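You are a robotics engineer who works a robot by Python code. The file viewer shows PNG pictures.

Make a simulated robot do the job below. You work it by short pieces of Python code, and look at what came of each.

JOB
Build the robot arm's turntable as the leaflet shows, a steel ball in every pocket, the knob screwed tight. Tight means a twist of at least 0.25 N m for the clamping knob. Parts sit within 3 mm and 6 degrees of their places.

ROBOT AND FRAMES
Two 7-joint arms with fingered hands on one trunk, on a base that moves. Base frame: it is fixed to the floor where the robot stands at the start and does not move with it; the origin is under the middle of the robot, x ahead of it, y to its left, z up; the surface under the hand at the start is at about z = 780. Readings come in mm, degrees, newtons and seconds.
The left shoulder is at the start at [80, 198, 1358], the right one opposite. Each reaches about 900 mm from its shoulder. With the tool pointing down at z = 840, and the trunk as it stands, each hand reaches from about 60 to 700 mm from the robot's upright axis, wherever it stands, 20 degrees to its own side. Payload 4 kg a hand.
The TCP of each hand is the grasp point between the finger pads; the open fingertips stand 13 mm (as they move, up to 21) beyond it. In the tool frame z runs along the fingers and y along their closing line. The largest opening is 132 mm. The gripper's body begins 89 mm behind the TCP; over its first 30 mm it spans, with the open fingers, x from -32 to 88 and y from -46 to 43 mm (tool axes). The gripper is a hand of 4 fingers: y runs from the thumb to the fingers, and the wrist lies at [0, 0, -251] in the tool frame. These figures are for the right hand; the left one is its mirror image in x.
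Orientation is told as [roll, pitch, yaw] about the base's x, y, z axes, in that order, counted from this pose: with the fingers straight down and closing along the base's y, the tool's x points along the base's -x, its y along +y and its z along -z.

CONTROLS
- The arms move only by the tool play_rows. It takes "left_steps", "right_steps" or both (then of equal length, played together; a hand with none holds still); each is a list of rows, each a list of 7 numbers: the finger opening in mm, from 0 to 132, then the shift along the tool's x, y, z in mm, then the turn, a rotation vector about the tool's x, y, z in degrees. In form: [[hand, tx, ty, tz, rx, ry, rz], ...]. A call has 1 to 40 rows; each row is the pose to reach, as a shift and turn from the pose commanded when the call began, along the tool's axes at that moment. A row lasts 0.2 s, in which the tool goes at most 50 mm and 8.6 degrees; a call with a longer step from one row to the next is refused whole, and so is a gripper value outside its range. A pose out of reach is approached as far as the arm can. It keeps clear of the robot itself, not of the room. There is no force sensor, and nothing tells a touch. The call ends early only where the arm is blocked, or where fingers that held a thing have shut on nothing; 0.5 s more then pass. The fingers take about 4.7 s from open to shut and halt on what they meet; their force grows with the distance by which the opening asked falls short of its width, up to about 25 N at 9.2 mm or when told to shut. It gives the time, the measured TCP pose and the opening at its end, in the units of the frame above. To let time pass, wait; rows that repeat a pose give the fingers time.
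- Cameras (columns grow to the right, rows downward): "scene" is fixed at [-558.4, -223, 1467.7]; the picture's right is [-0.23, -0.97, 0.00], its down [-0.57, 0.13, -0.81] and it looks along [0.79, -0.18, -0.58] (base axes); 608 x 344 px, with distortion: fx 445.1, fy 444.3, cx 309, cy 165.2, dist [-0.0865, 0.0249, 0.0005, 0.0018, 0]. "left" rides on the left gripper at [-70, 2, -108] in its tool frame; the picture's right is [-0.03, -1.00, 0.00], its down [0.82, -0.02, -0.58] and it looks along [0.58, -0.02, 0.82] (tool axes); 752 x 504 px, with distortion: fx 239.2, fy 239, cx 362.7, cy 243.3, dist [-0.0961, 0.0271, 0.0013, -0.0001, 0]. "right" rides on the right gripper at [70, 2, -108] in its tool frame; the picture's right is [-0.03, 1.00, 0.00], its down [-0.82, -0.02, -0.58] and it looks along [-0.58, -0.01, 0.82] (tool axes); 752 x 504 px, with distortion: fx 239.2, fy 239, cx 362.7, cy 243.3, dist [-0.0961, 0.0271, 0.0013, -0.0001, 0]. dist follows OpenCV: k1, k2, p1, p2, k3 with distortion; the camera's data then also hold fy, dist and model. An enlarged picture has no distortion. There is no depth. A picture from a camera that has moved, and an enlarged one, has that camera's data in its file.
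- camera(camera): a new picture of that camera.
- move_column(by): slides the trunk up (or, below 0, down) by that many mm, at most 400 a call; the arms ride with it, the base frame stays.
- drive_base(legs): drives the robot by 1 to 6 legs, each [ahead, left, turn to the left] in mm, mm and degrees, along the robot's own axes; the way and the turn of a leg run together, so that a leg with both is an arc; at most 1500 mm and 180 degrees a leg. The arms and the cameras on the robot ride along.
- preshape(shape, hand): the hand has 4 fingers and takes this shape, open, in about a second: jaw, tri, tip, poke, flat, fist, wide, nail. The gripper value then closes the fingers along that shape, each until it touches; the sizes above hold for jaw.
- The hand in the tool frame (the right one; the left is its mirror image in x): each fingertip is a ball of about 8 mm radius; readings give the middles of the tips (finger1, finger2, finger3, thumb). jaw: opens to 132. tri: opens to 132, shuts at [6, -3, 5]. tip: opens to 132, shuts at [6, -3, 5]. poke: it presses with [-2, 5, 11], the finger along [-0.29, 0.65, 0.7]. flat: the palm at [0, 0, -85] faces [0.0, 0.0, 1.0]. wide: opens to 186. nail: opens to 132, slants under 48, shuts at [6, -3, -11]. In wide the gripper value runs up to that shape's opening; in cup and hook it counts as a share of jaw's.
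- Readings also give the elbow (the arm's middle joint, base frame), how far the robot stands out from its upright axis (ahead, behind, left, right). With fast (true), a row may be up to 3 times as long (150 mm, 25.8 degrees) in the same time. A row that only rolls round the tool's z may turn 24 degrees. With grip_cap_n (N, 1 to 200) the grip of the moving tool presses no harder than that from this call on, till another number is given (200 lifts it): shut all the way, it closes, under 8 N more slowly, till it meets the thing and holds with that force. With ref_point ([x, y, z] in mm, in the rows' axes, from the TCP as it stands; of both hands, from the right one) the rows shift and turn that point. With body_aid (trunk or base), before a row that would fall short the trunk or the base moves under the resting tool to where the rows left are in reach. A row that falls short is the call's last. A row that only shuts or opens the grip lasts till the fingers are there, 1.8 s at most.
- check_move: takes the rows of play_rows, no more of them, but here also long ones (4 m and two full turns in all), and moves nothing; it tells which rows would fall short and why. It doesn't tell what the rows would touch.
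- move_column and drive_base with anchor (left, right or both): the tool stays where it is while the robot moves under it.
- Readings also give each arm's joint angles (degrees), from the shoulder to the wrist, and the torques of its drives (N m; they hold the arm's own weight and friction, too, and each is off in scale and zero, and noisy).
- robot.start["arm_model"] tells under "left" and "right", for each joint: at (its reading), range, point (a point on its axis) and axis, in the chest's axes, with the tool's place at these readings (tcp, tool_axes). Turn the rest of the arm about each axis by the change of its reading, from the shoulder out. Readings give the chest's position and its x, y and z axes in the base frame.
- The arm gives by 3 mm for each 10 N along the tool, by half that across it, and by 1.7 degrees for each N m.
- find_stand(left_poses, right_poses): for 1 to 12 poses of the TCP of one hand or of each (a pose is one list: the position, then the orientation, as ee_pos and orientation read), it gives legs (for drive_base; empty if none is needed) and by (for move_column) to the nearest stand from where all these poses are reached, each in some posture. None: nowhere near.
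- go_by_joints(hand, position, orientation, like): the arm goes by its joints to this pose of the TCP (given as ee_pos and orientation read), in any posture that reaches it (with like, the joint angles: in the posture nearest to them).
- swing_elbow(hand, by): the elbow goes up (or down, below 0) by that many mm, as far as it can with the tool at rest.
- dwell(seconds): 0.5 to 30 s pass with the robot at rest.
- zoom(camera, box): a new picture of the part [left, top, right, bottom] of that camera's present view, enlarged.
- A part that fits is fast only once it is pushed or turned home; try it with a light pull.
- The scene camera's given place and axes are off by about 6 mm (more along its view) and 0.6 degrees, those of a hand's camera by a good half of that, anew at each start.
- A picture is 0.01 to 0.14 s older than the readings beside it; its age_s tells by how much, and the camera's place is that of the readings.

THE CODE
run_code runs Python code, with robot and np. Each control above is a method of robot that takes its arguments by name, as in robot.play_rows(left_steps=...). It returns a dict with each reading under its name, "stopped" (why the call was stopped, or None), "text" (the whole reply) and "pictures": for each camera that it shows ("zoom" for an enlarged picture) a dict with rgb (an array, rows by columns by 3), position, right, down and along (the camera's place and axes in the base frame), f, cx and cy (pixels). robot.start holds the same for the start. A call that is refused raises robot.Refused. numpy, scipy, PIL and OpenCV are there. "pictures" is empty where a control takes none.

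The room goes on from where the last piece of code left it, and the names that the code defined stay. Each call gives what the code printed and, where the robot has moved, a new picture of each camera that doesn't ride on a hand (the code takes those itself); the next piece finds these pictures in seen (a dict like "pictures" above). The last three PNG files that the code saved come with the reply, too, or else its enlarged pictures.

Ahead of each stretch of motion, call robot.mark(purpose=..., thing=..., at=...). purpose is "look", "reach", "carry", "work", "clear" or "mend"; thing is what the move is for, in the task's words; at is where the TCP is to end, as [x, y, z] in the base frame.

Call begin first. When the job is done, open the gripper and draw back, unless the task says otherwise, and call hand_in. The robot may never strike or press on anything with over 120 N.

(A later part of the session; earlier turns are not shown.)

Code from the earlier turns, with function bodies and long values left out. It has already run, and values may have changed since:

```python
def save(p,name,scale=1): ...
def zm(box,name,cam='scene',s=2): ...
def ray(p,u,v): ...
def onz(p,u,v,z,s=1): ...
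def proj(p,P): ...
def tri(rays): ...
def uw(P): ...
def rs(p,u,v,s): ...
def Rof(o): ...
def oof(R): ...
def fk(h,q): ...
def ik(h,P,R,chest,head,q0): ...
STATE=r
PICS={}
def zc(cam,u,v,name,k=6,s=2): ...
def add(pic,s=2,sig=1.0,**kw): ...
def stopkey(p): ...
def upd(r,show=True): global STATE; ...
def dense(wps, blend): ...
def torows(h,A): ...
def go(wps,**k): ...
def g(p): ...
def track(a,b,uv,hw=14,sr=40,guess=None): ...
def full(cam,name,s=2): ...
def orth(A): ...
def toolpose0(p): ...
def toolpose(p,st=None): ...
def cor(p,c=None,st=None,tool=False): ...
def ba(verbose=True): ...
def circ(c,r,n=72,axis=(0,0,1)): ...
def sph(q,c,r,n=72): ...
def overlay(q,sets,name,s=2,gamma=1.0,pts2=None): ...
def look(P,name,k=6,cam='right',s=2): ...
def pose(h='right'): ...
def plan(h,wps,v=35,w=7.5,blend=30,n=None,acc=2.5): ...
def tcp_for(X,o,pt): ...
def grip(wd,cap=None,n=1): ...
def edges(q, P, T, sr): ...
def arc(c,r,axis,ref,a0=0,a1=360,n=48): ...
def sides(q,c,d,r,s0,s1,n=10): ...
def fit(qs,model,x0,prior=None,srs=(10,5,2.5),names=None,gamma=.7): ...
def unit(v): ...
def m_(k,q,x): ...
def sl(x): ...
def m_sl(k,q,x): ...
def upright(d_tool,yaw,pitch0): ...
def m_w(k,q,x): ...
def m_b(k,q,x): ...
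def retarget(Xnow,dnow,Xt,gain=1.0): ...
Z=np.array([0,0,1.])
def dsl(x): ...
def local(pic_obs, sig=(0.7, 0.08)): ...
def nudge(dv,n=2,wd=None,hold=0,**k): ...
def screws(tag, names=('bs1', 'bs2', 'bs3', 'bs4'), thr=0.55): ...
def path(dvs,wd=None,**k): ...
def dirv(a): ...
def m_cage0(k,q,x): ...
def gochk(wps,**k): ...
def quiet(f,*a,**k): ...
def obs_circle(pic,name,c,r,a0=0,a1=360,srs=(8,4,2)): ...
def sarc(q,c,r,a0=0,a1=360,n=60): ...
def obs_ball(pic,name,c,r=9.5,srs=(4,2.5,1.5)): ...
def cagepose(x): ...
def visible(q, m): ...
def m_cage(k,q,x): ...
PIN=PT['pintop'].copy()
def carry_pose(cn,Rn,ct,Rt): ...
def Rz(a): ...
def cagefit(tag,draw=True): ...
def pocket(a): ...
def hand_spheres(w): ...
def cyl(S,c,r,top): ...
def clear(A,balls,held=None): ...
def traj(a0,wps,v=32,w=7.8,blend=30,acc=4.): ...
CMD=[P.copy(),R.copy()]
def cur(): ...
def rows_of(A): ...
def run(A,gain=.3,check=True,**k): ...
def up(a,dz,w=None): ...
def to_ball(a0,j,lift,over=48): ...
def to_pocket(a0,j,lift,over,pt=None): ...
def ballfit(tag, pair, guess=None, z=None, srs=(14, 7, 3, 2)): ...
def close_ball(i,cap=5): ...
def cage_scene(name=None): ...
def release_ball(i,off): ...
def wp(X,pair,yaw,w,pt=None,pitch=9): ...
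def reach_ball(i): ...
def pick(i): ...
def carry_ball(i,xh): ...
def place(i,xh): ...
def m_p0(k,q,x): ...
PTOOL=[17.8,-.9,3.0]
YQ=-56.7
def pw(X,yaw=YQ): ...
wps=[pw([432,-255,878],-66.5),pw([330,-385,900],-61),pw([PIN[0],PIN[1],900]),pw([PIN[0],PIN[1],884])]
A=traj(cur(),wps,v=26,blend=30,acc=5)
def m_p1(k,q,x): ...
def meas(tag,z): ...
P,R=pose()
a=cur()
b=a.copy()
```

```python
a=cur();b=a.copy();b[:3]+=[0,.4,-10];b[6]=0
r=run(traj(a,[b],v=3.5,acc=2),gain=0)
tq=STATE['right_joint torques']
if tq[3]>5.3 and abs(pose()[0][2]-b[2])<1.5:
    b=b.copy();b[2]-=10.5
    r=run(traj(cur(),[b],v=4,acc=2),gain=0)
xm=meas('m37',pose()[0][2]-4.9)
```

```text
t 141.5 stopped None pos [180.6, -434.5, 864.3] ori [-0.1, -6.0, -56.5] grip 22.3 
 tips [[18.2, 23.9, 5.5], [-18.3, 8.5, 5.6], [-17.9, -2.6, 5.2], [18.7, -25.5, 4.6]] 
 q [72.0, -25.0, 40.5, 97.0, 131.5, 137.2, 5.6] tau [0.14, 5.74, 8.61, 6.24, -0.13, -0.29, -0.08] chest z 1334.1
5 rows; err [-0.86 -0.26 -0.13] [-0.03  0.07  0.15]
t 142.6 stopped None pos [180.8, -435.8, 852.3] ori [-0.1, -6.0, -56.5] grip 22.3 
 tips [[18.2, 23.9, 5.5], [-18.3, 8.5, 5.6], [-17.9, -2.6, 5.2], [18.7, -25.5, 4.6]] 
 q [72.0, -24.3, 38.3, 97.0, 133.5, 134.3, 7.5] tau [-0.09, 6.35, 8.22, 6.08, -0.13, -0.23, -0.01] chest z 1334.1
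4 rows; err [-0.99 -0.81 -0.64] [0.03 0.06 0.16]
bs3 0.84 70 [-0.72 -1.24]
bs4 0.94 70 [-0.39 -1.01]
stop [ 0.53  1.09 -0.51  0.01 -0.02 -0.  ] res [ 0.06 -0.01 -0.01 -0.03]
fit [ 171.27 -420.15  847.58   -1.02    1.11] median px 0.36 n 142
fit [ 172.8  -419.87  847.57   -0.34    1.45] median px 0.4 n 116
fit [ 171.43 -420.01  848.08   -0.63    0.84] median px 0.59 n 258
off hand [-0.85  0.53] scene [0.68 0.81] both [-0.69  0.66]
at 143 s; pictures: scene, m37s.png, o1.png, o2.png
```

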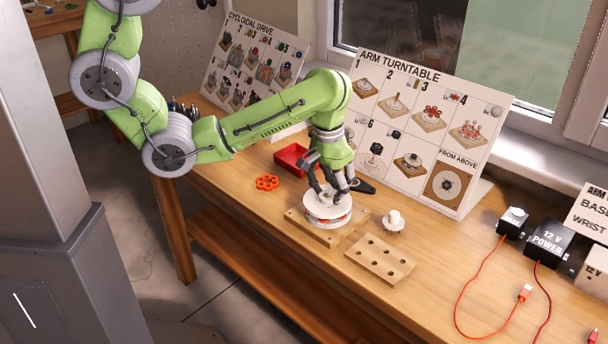

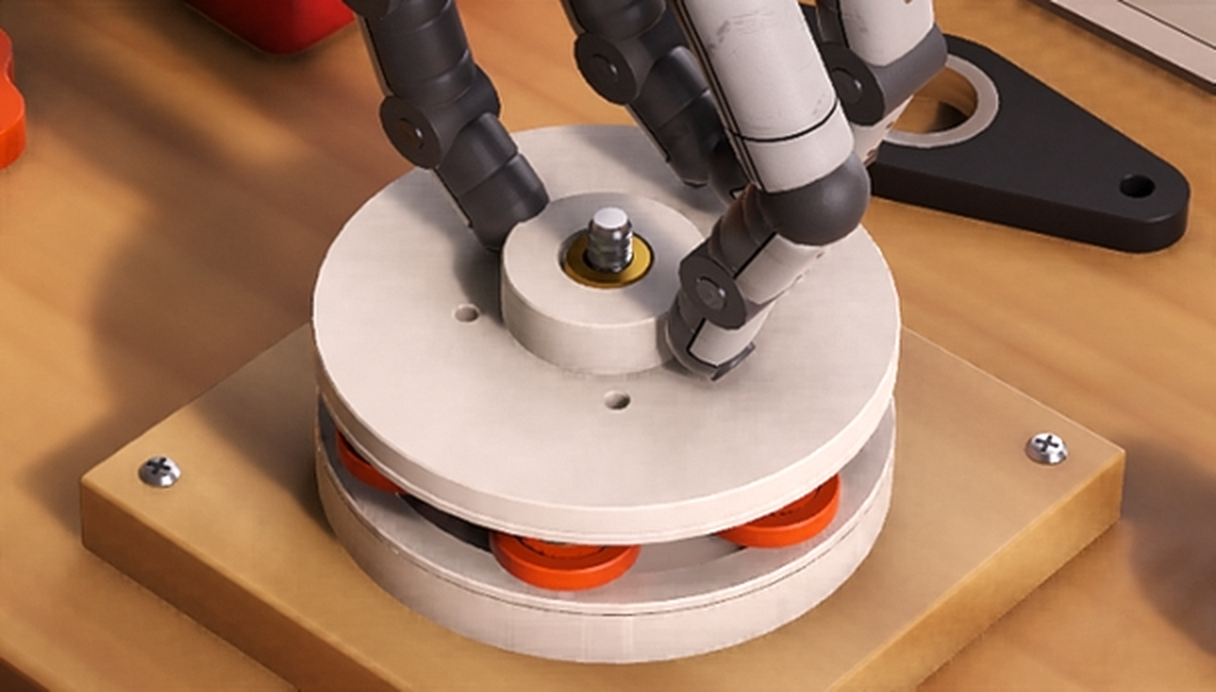

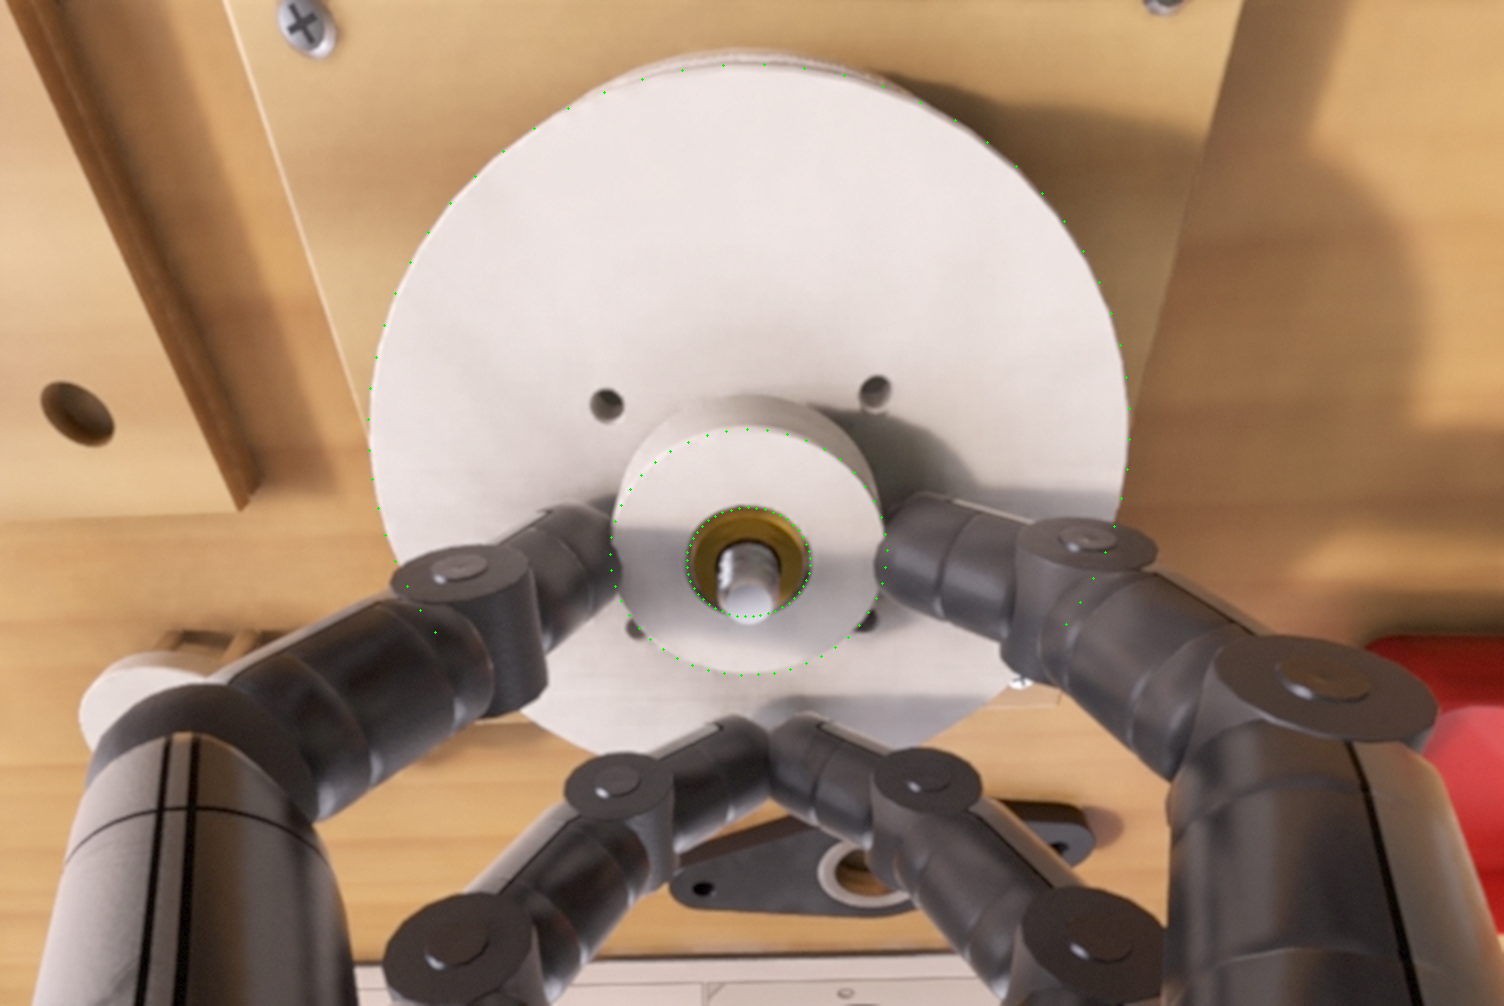

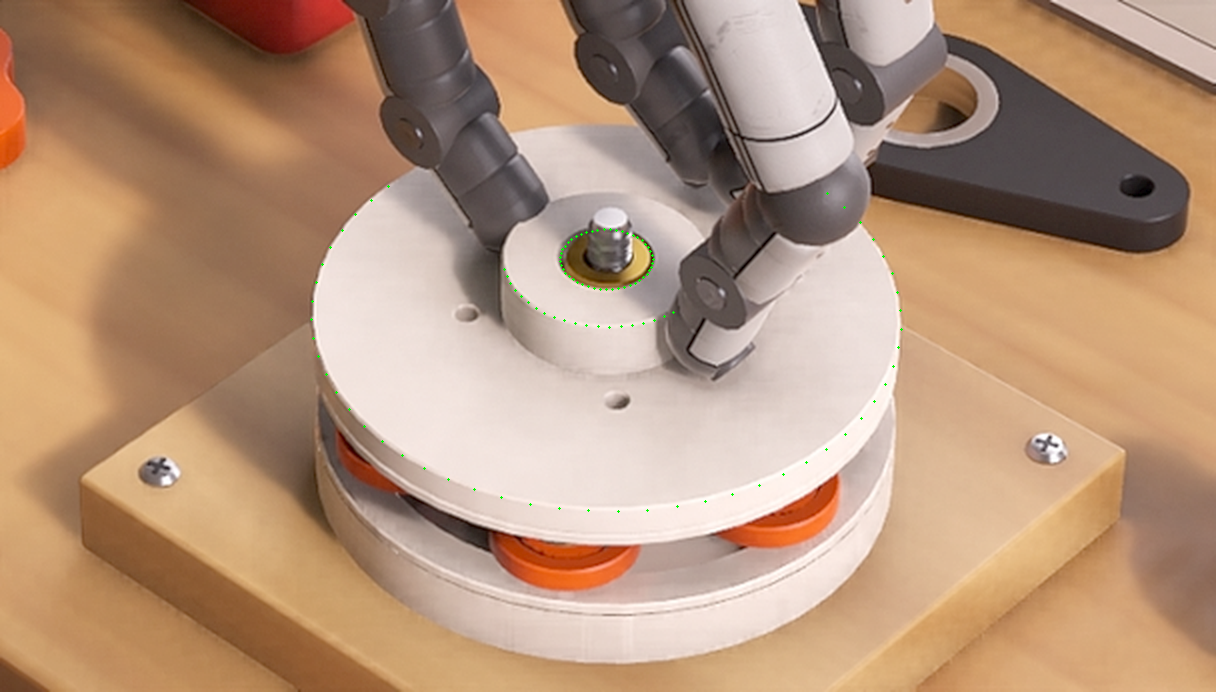

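```python
a=cur();b=a.copy();b[:3]+=[.3,-.3,-2.2];b[6]=0
r=run([(a+b)/2*[1,1,1,1,1,1,0],b],gain=0)
xm=meas('m38',846.5)
```

```text
t 143.1 stopped None pos [180.7, -434.7, 851.1] ori [-0.2, -6.0, -56.5] grip 22.3 
 tips [[18.2, 23.9, 5.5], [-18.3, 8.5, 5.6], [-17.9, -2.6, 5.2], [18.7, -25.5, 4.6]] 
 q [72.0, -24.0, 38.0, 96.8, 133.8, 133.8, 7.8] tau [-0.46, 4.49, 6.94, 5.3, -0.15, -0.33, -0.02] chest z 1334.2
2 rows; err [-0.75 -0.6   0.12] [-0.05  0.1   0.09]
bs3 0.85 70 [-0.24 -0.53]
bs4 0.94 70 [ 0.07 -0.44]
stop [ 0.13  0.51 -0.38  0.   -0.01  0.04] res [ 0.04  0.05 -0.02 -0.08]
fit [ 171.48 -420.66  846.33   -0.58    0.62] median px 0.42 n 142
fit [ 172.88 -420.68  846.33    0.44    0.63] median px 0.48 n 116
fit [ 171.88 -420.58  846.78    0.64    0.46] median px 0.68 n 258
off hand [-0.64  0.02] scene [0.76 0.  ] both [-0.24  0.1 ]
at 143 s; pictures: scene, m38s.png, o1.png, o2.png
```

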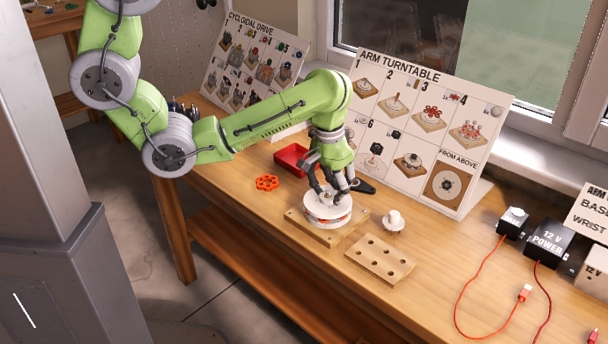

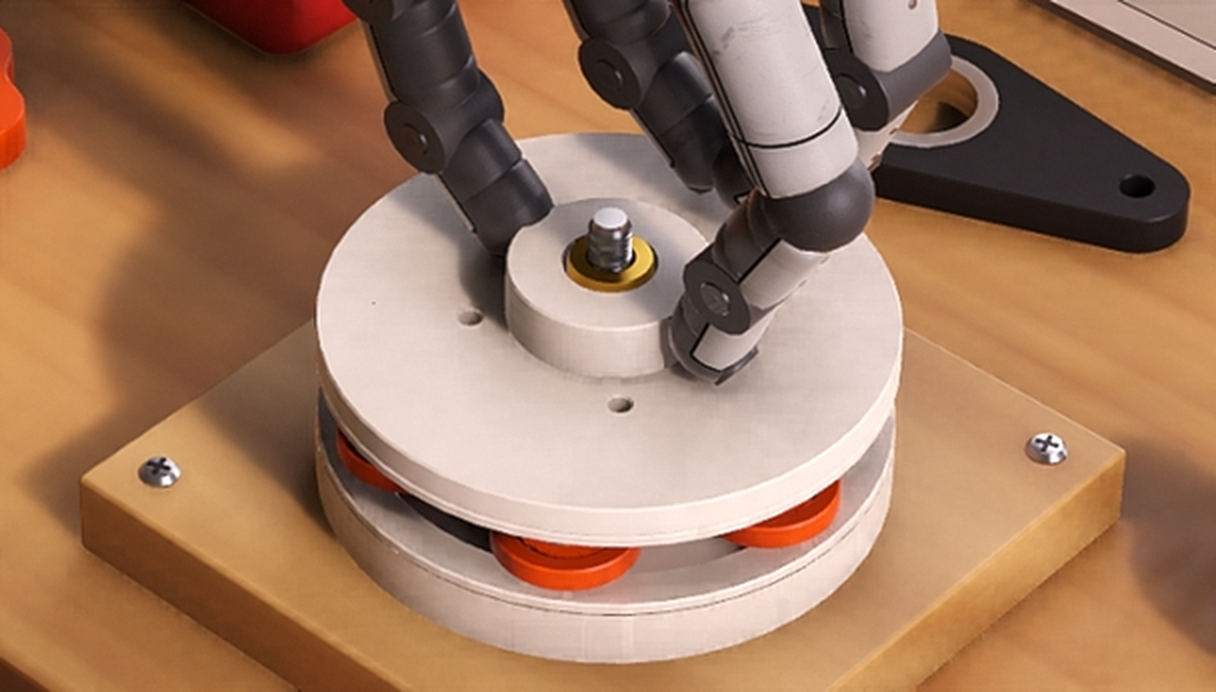

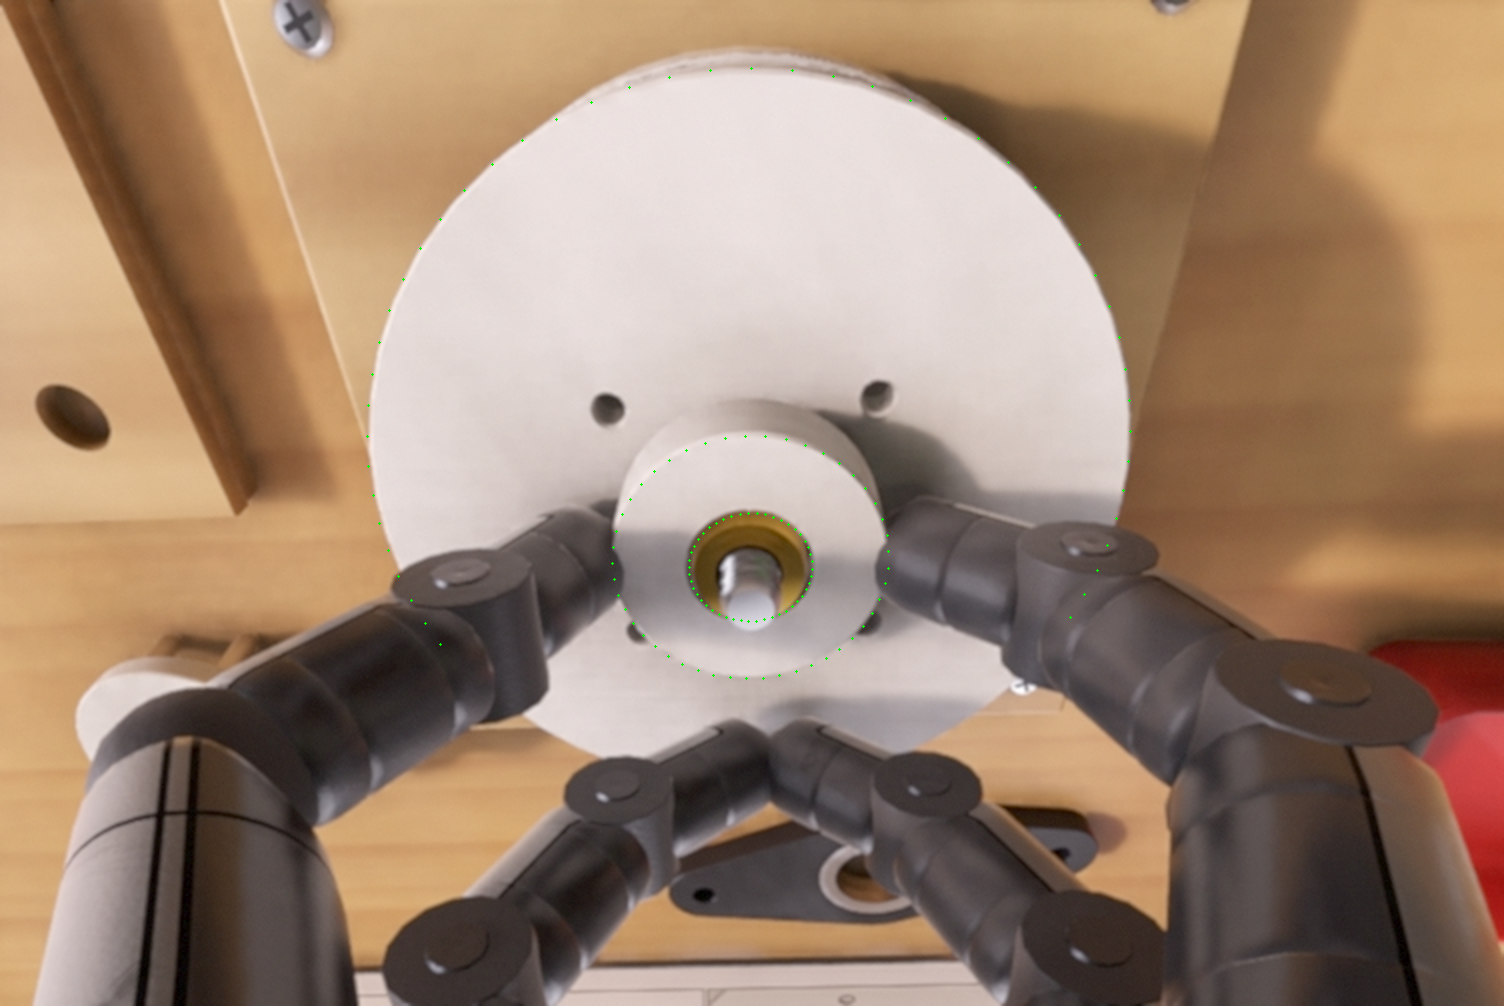

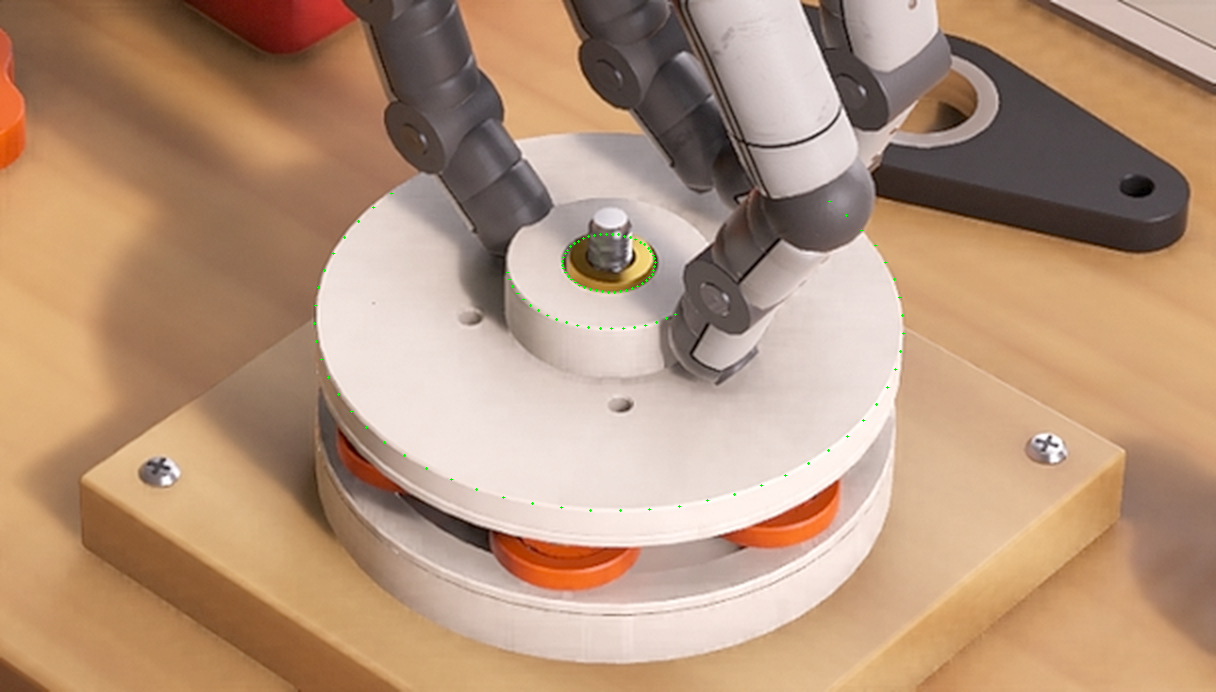

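```python
def lobe(c,r0,a,ph,ax=Z,a0=0,a1=360,n=72):
    t=np.radians(np.linspace(a0,a1,n,endpoint=(a1-a0<360)));e1=unit(np.array([1.,0,0])-ax*ax[0]);e2=np.cross(ax,e1)
    def P(t):
        rr=r0+a*np.cos(6*(t-np.radians(ph)));return np.array(c)+rr[:,None]*(np.cos(t)[:,None]*e1+np.sin(t)[:,None]*e2)
    T=P(t+1e-3)-P(t-1e-3);T/=np.linalg.norm(T,axis=1)[:,None]
    return P(t),T
q=cor('r31k')
for uv in [(769,471),(616,470),(922,468)]: print(onz(q,*uv,795.3,2))
for uv in [(765,294)]: print(onz(q,*uv,780.3,2))
print(onz(q,765,412,795.3,2))
print([k for k in PICS if PICS[k]['cam']=='scene'][:40])
save(PICS['s2'],'a.png',2);save(PICS['r1c'],'b.png',2)
```

```text
[ 524.37 -470.44  795.3 ]
[ 507.5  -476.57  795.3 ]
[ 540.83 -463.27  795.3 ]
[ 519.33 -458.65  780.3 ]
[ 518.68 -455.71  795.3 ]
['s1', 's2', 's3', 'ref0', 'ref1', 'ref2', 'ref3', 'ref4', 'ref5', 'ref6', 'ref7', 'ref8', 'ref9', 'ref10', 'ref11', '_tmp', 's5', 's6', 's7', 's8', 's11', 's12', 's12b', 's13', 'pb', 's14', 's15', 's16', 's17', 's17c', 's17b', 's17d', 's19', 's20', 's21', 's22', 's23', 's24', 's25', 's26']
at 143 s; pictures: a.png, b.png
```

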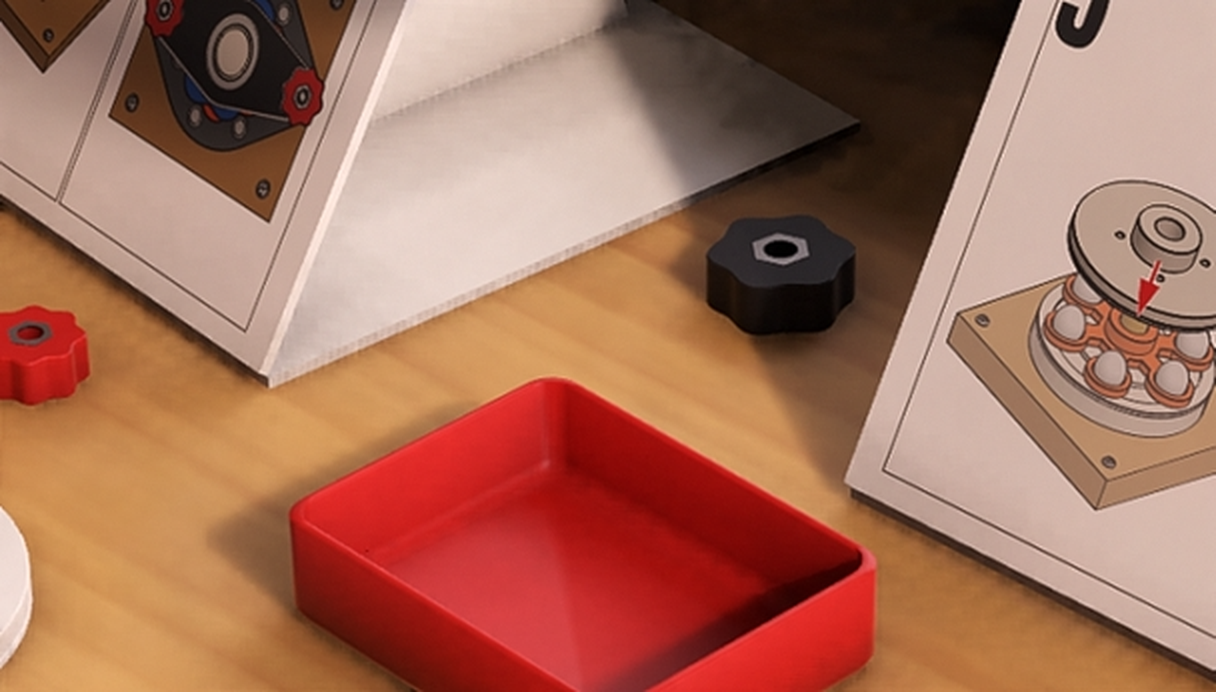

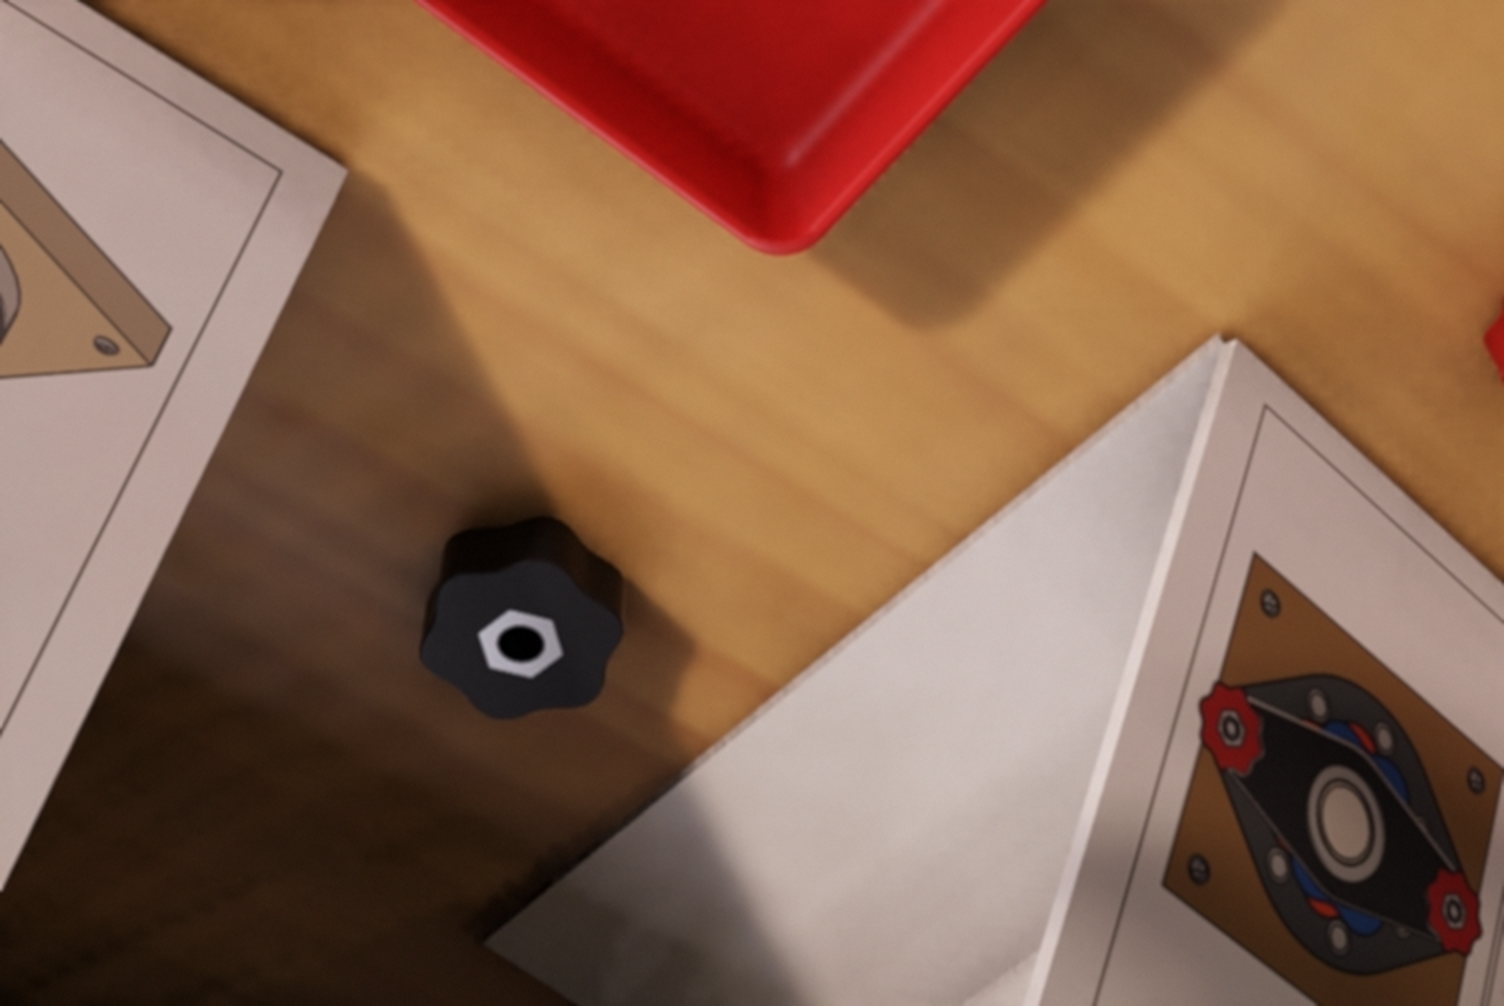

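```python
qk,qs_,qc=cor('r31k'),cor('s2'),cor('r1c')
print(tri([rs(qk,769,471,2),rs(qs_,781,248,2),rs(qc,521,643,2)]))
def m_k(k,q,x):
    c=x[:3]
    if k: c=c+x[4+2*k]*q['right']+x[5+2*k]*q['down']
    return [lobe(c,x[3],x[4],x[5])]
xk=fit([qk,qc],m_k,[524.6,-472,795,17,1,22,0,0],prior=[2,2,.5,2,1,10,2,2],srs=(6,3,2),names=['o1.png','o2.png'])
print('L1 corner',tri([rs(qs_,846,484,2),rs(qc,347,171,2)]))
print('L2 corner',tri([rs(qs_,264,373,2),rs(qc,1232,340,2)]))
print('L2 foot far',tri([rs(qs_,859,124,2),rs(qc,484,943,2)]))
def plane(q,a,b):
    o,d1=rs(q,*a,2);_,d2=rs(q,*b,2);n=unit(np.cross(d1,d2));return n,n@o
def line_at(pls,z):
    A=np.array([p[0][:2] for p in pls]);b=np.array([p[1]-p[0][2]*z for p in pls]);x=np.linalg.lstsq(A,b,rcond=None)[0];return np.r_[x,z],A@x-b
E1=[plane(qs_,(846,484),(1021,0)),plane(qc,(347,171),(0,892)),plane(qk,(38,270),(50,858))]
E2=[plane(qs_,(270,373),(409,0)),plane(qc,(1225,340),(1026,1005)),plane(qk,(1142,0),(1214,796))]
for z in(785,830,880,930,1030):
    a,ra=line_at(E1,z);b,rb=line_at(E2,z);print(z,a,ra,b,rb,np.linalg.norm(a-b))
print('foot1',onz(qk,100,262,780.3,2),onz(qk,557,775,780.3,2))
```

```text
(array([ 525.64, -474.38,  793.92]), [np.float64(0.30736204973688414), np.float64(0.5291688750678766), np.float64(0.390145421726161)])
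fit [ 524.69 -471.72  794.69   16.83    1.21   22.97   -2.33    0.41] median px 0.07 n 144
L1 corner (array([ 435.12, -468.66,  784.66]), [np.float64(0.010693747916545121), np.float64(0.010693747916586617)])
L2 corner (array([ 511.83, -343.47,  785.38]), [np.float64(0.19379920661758274), np.float64(0.19379920661757355)])
L2 foot far (array([ 600.56, -512.95,  782.8 ]), [np.float64(0.2706280050710306), np.float64(0.27062800507090085)])
785 [ 436.42 -469.63  785.  ] [ 0.21 -0.31  0.14] [ 513.91 -345.65  785.  ] [-0.15  0.18 -0.03] 146.20249976752524
830 [ 451.2 -490.8  830. ] [ 0.4  -0.58  0.27] [ 525.29 -367.77  830.  ] [ 0.31 -0.36  0.06] 143.6175082650357
880 [ 467.62 -514.33  880.  ] [ 0.62 -0.89  0.41] [ 537.92 -392.34  880.  ] [ 0.83 -0.95  0.16] 140.79371207107874
930 [ 484.04 -537.85  930.  ] [ 0.83 -1.19  0.56] [ 550.56 -416.91  930.  ] [ 1.34 -1.54  0.25] 138.02390313585133
1030 [ 516.88 -584.9  1030.  ] [ 1.25 -1.8   0.84] [ 575.83 -466.05 1030.  ] [ 2.37 -2.72  0.45] 132.6597082458411
foot1 [ 444.19 -478.68  780.3 ] [ 542.79 -624.66  780.3 ]
at 143 s; pictures: o1.png, o2.png
```

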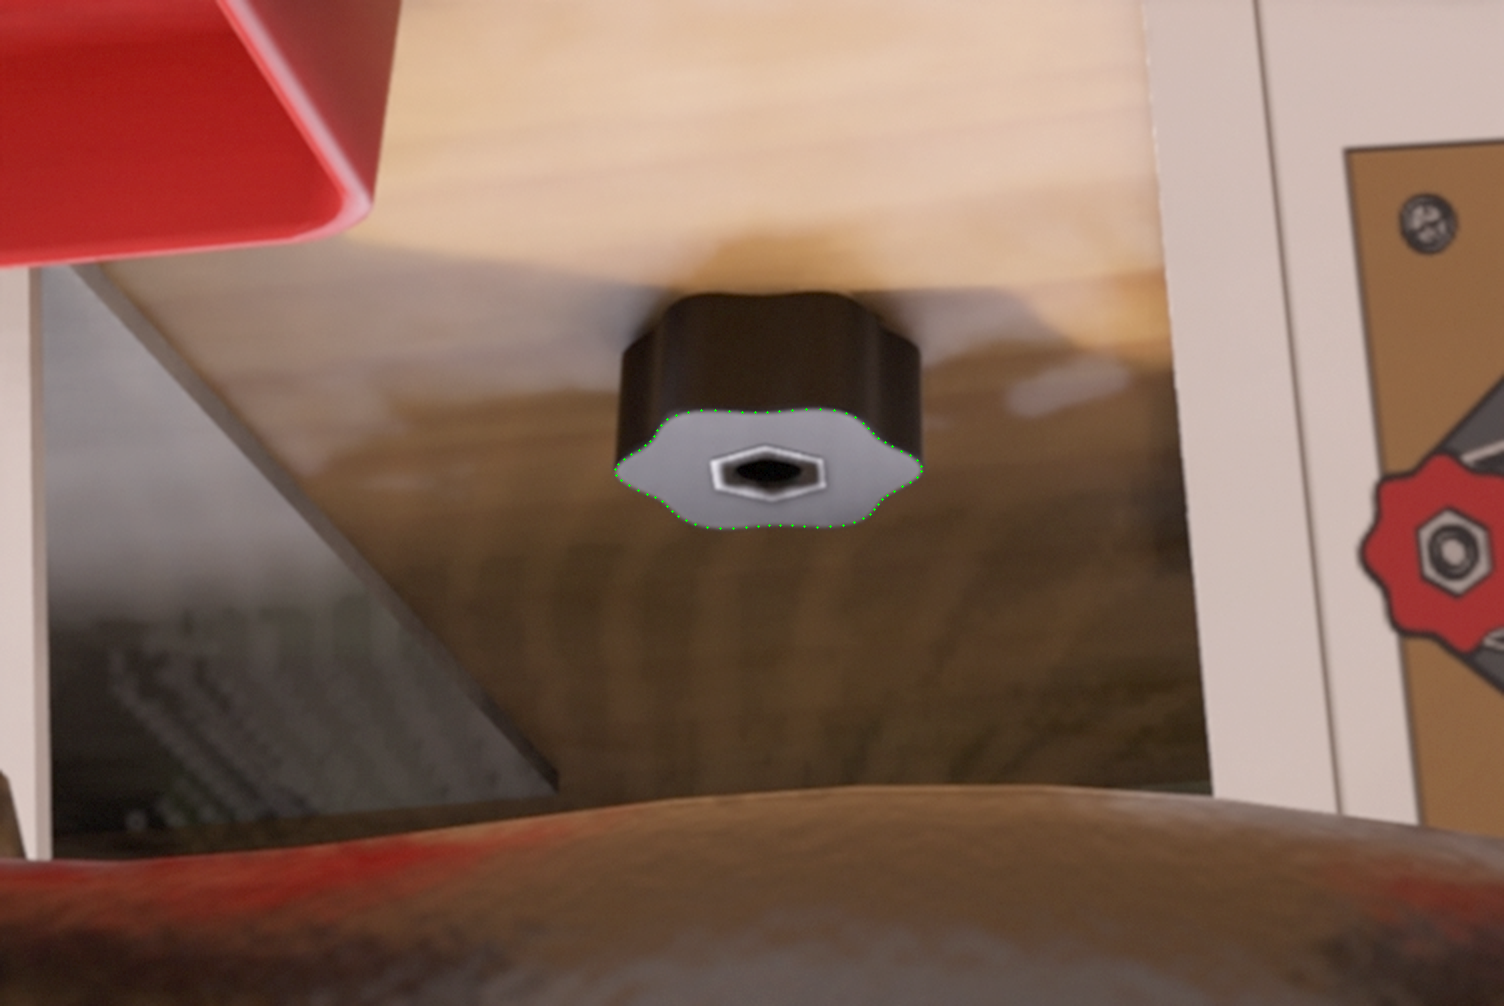

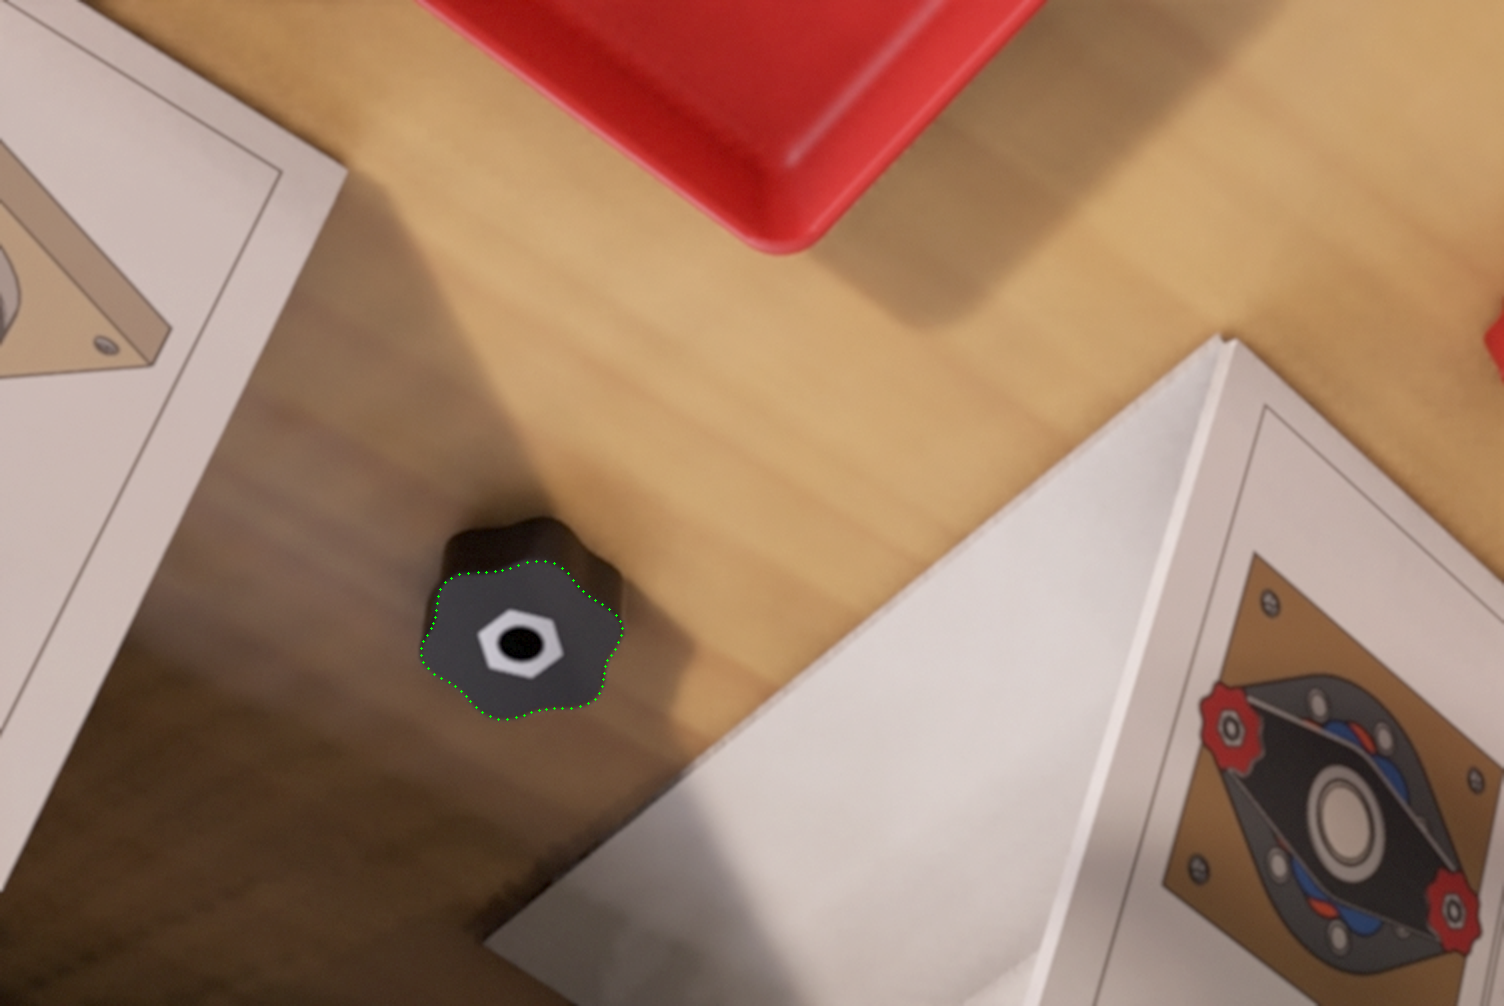

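```python
P,R=pose()
look(P+R@[0,0,-170],'w1',3,'scene')
look(P+R@[0,0,-170],'w2',4,'left')
look([576,-466,1000],'w3',4,'left')
```

```text
at 143 s; pictures: w1.png, w2.png, w3.png
```

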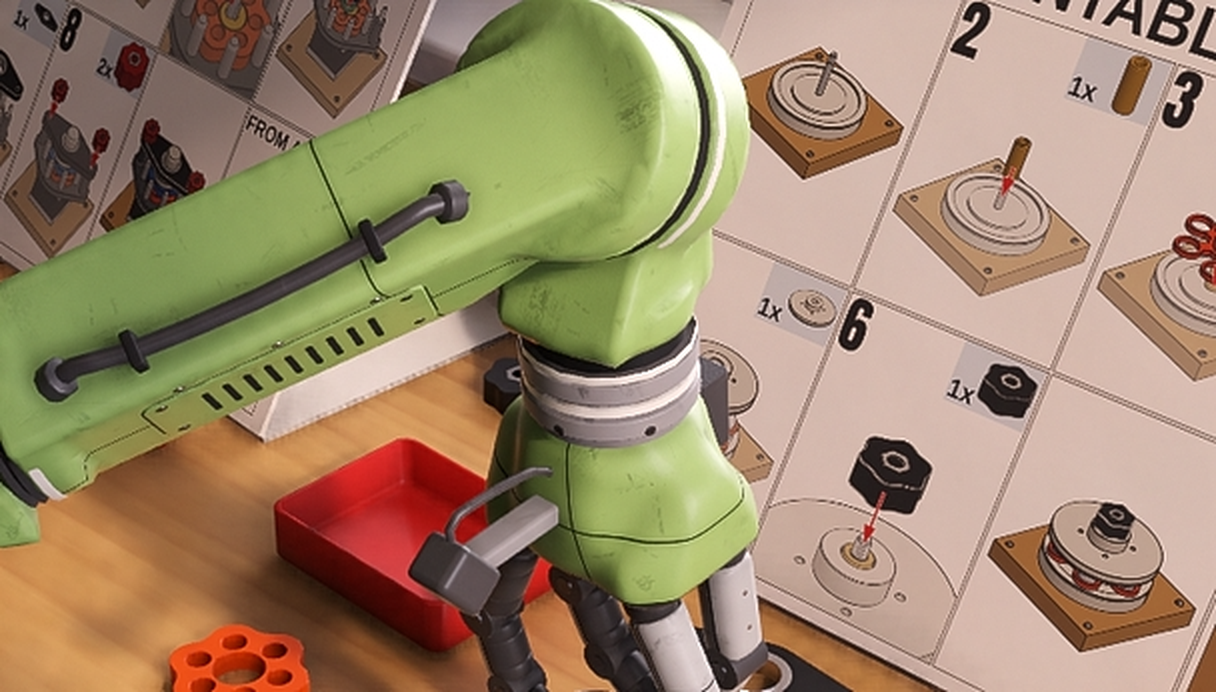

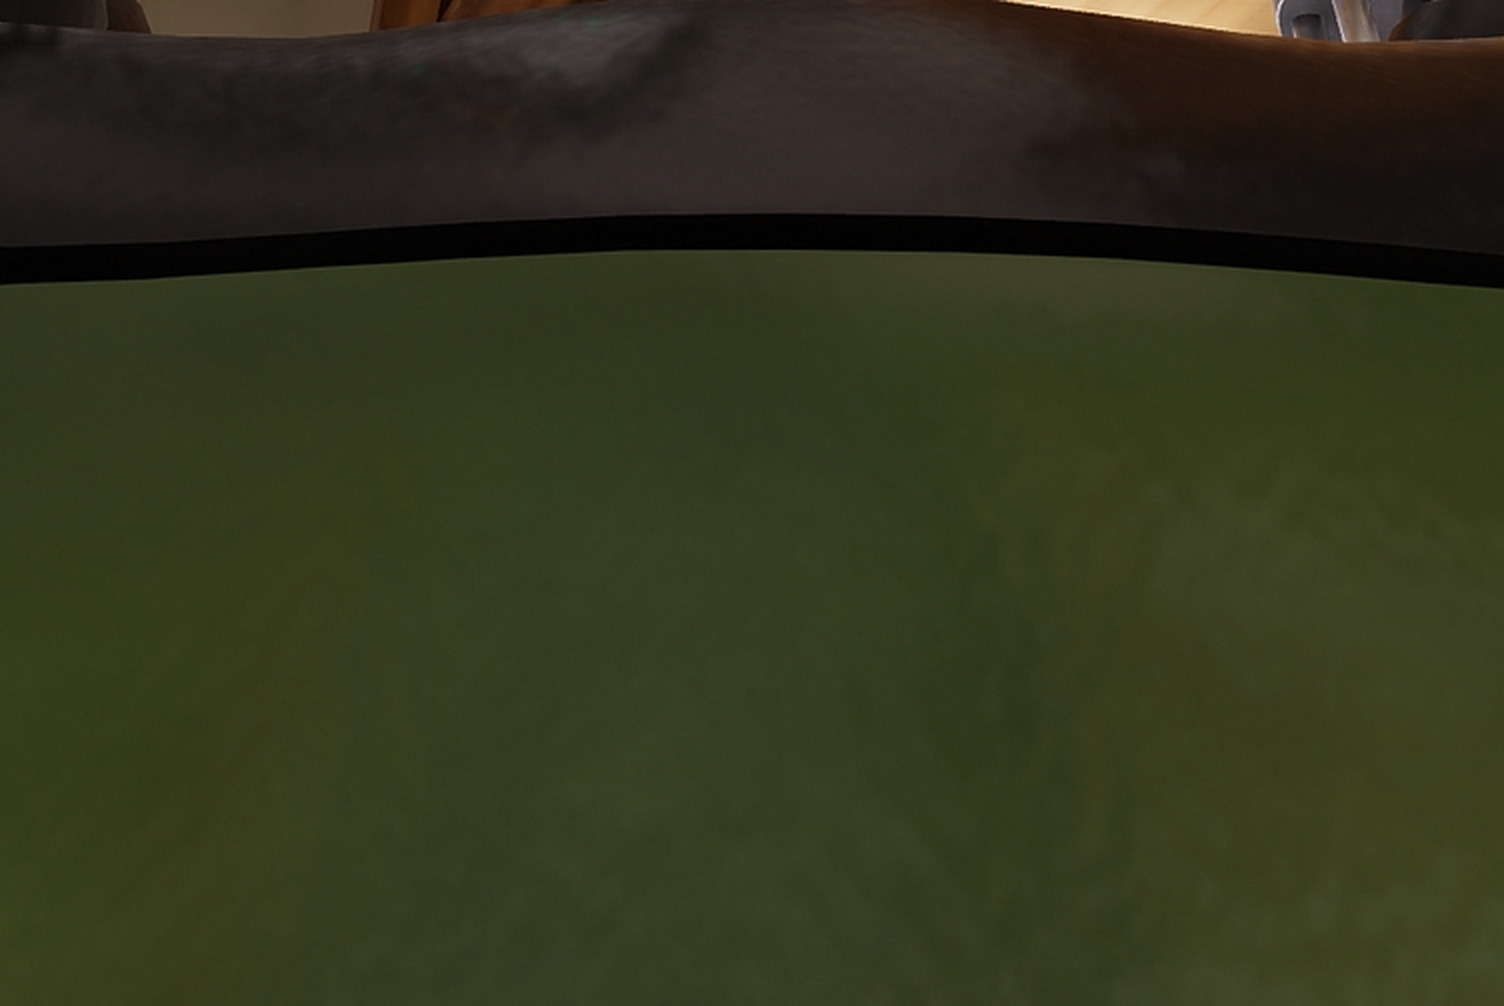

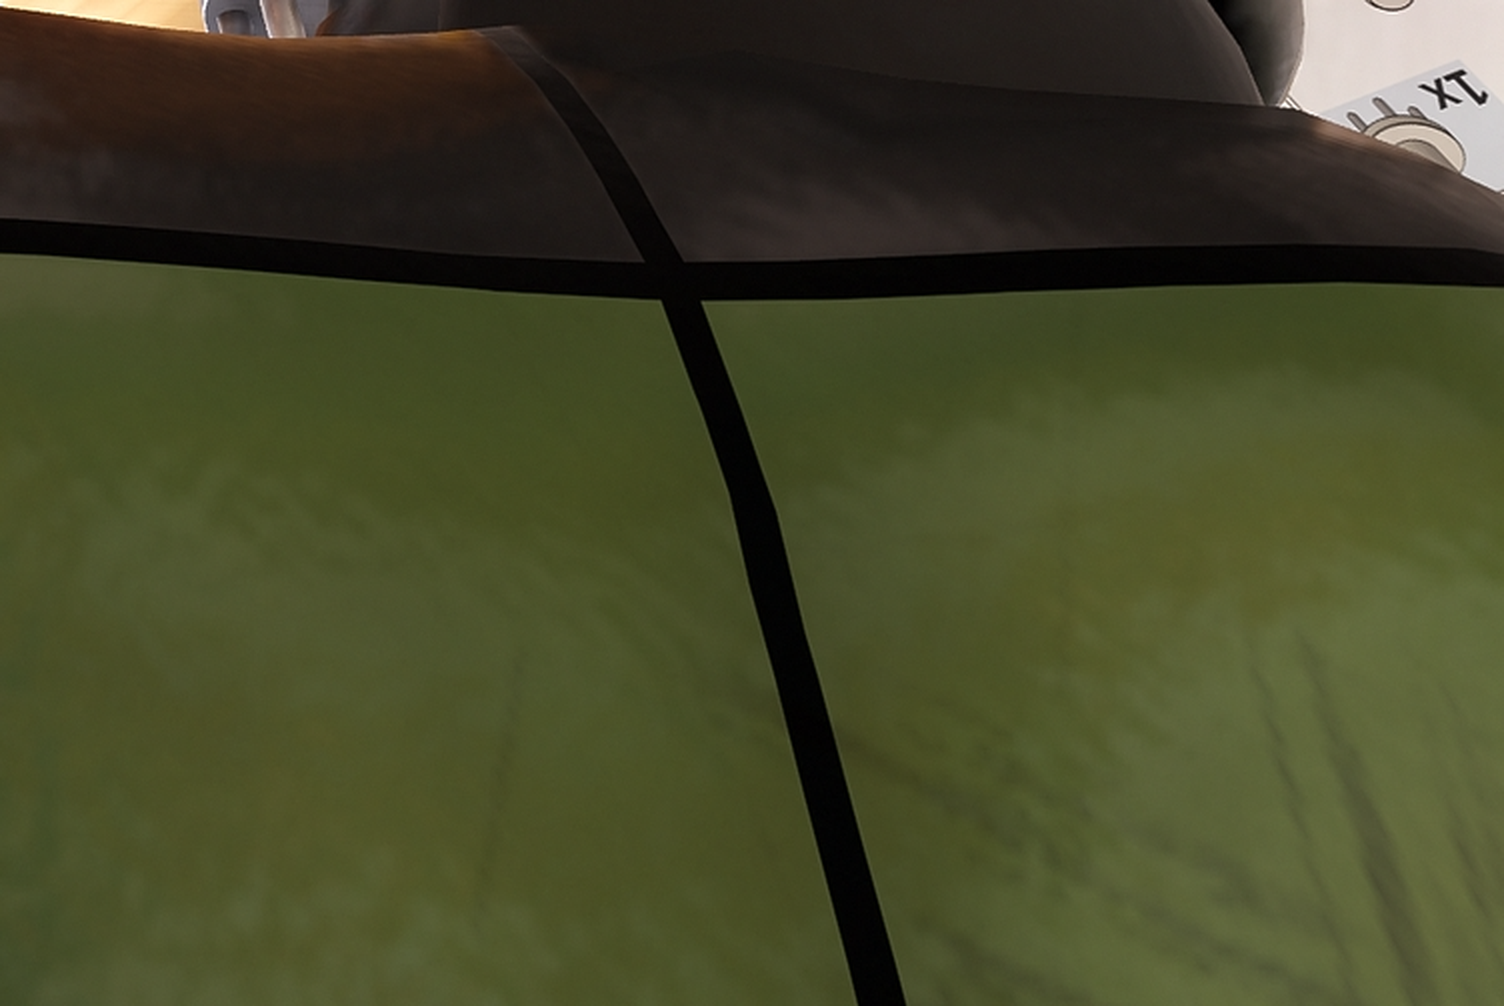

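```python
P,R=pose();Wc=P+R@[0,0,-251];El=np.array(STATE['right_elbow']);fa=unit(Wc-El);a6=unit(np.cross(fa,R[:,2]))
print(Wc,El,fa,a6)
am=robot.start['arm_model']['right'];print(am)
look(P+R@[0,0,-215],'w1',2.6,'scene');q=cor('w1')
v=q['position']-Wc
sets=[arc(Wc,50,v,Z)[0],np.array([Wc+t*a6 for t in range(-60,61,10)]),np.array([Wc+t*R[:,2] for t in range(0,251,10)]),np.array([Wc-t*fa for t in range(0,300,10)]),arc(P+R@[0,0,-150],31,R[:,2],v)[0]]
overlay(q,sets,'o1.png')
```

```text
[ 167.96 -412.81 1100.34] [ 166.2 -116.2 1028.7] [ 0.01 -0.97  0.23] [1.   0.02 0.05]
{'at': [37.18, -39.93, 92.26, 65.78, 105.85, 163.87, -21.34], 'range': [[-107.0, 107.0], [-66.0, 124.0], [-26.0, 95.0], [2.0, 147.0], [-164.0, 164.0], [-164.0, 164.0], [-172.0, 172.0]], 'point': [[77.2, -195.8, 100.6], [77.4, -196.0, 0.5], [-8.3, -131.0, -128.5], [115.4, -224.7, -202.3], [197.5, -287.0, -187.8], [343.1, -397.4, -89.6], [343.3, -397.5, -159.6]], 'axis': [[0.0019, -0.0012, -1.0], [-0.6043, -0.7968, -0.0002], [-0.6043, -0.7968, -0.0002], [-0.6043, -0.7968, -0.0002], [0.7019, -0.5324, 0.4732], [0.8081, -0.3159, -0.4971], [0.0032, -0.0015, -1.0]], 'slides': [False, False, False, False, False, False, False], 'tcp': [343.9, -397.8, -341.0], 'tool_axes': [[-1.0, 0.0001, -0.0032], [0.0001, 1.0, -0.0015], [0.0032, -0.0015, -1.0]]}
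at 143 s; pictures: w1.png, o1.png
```

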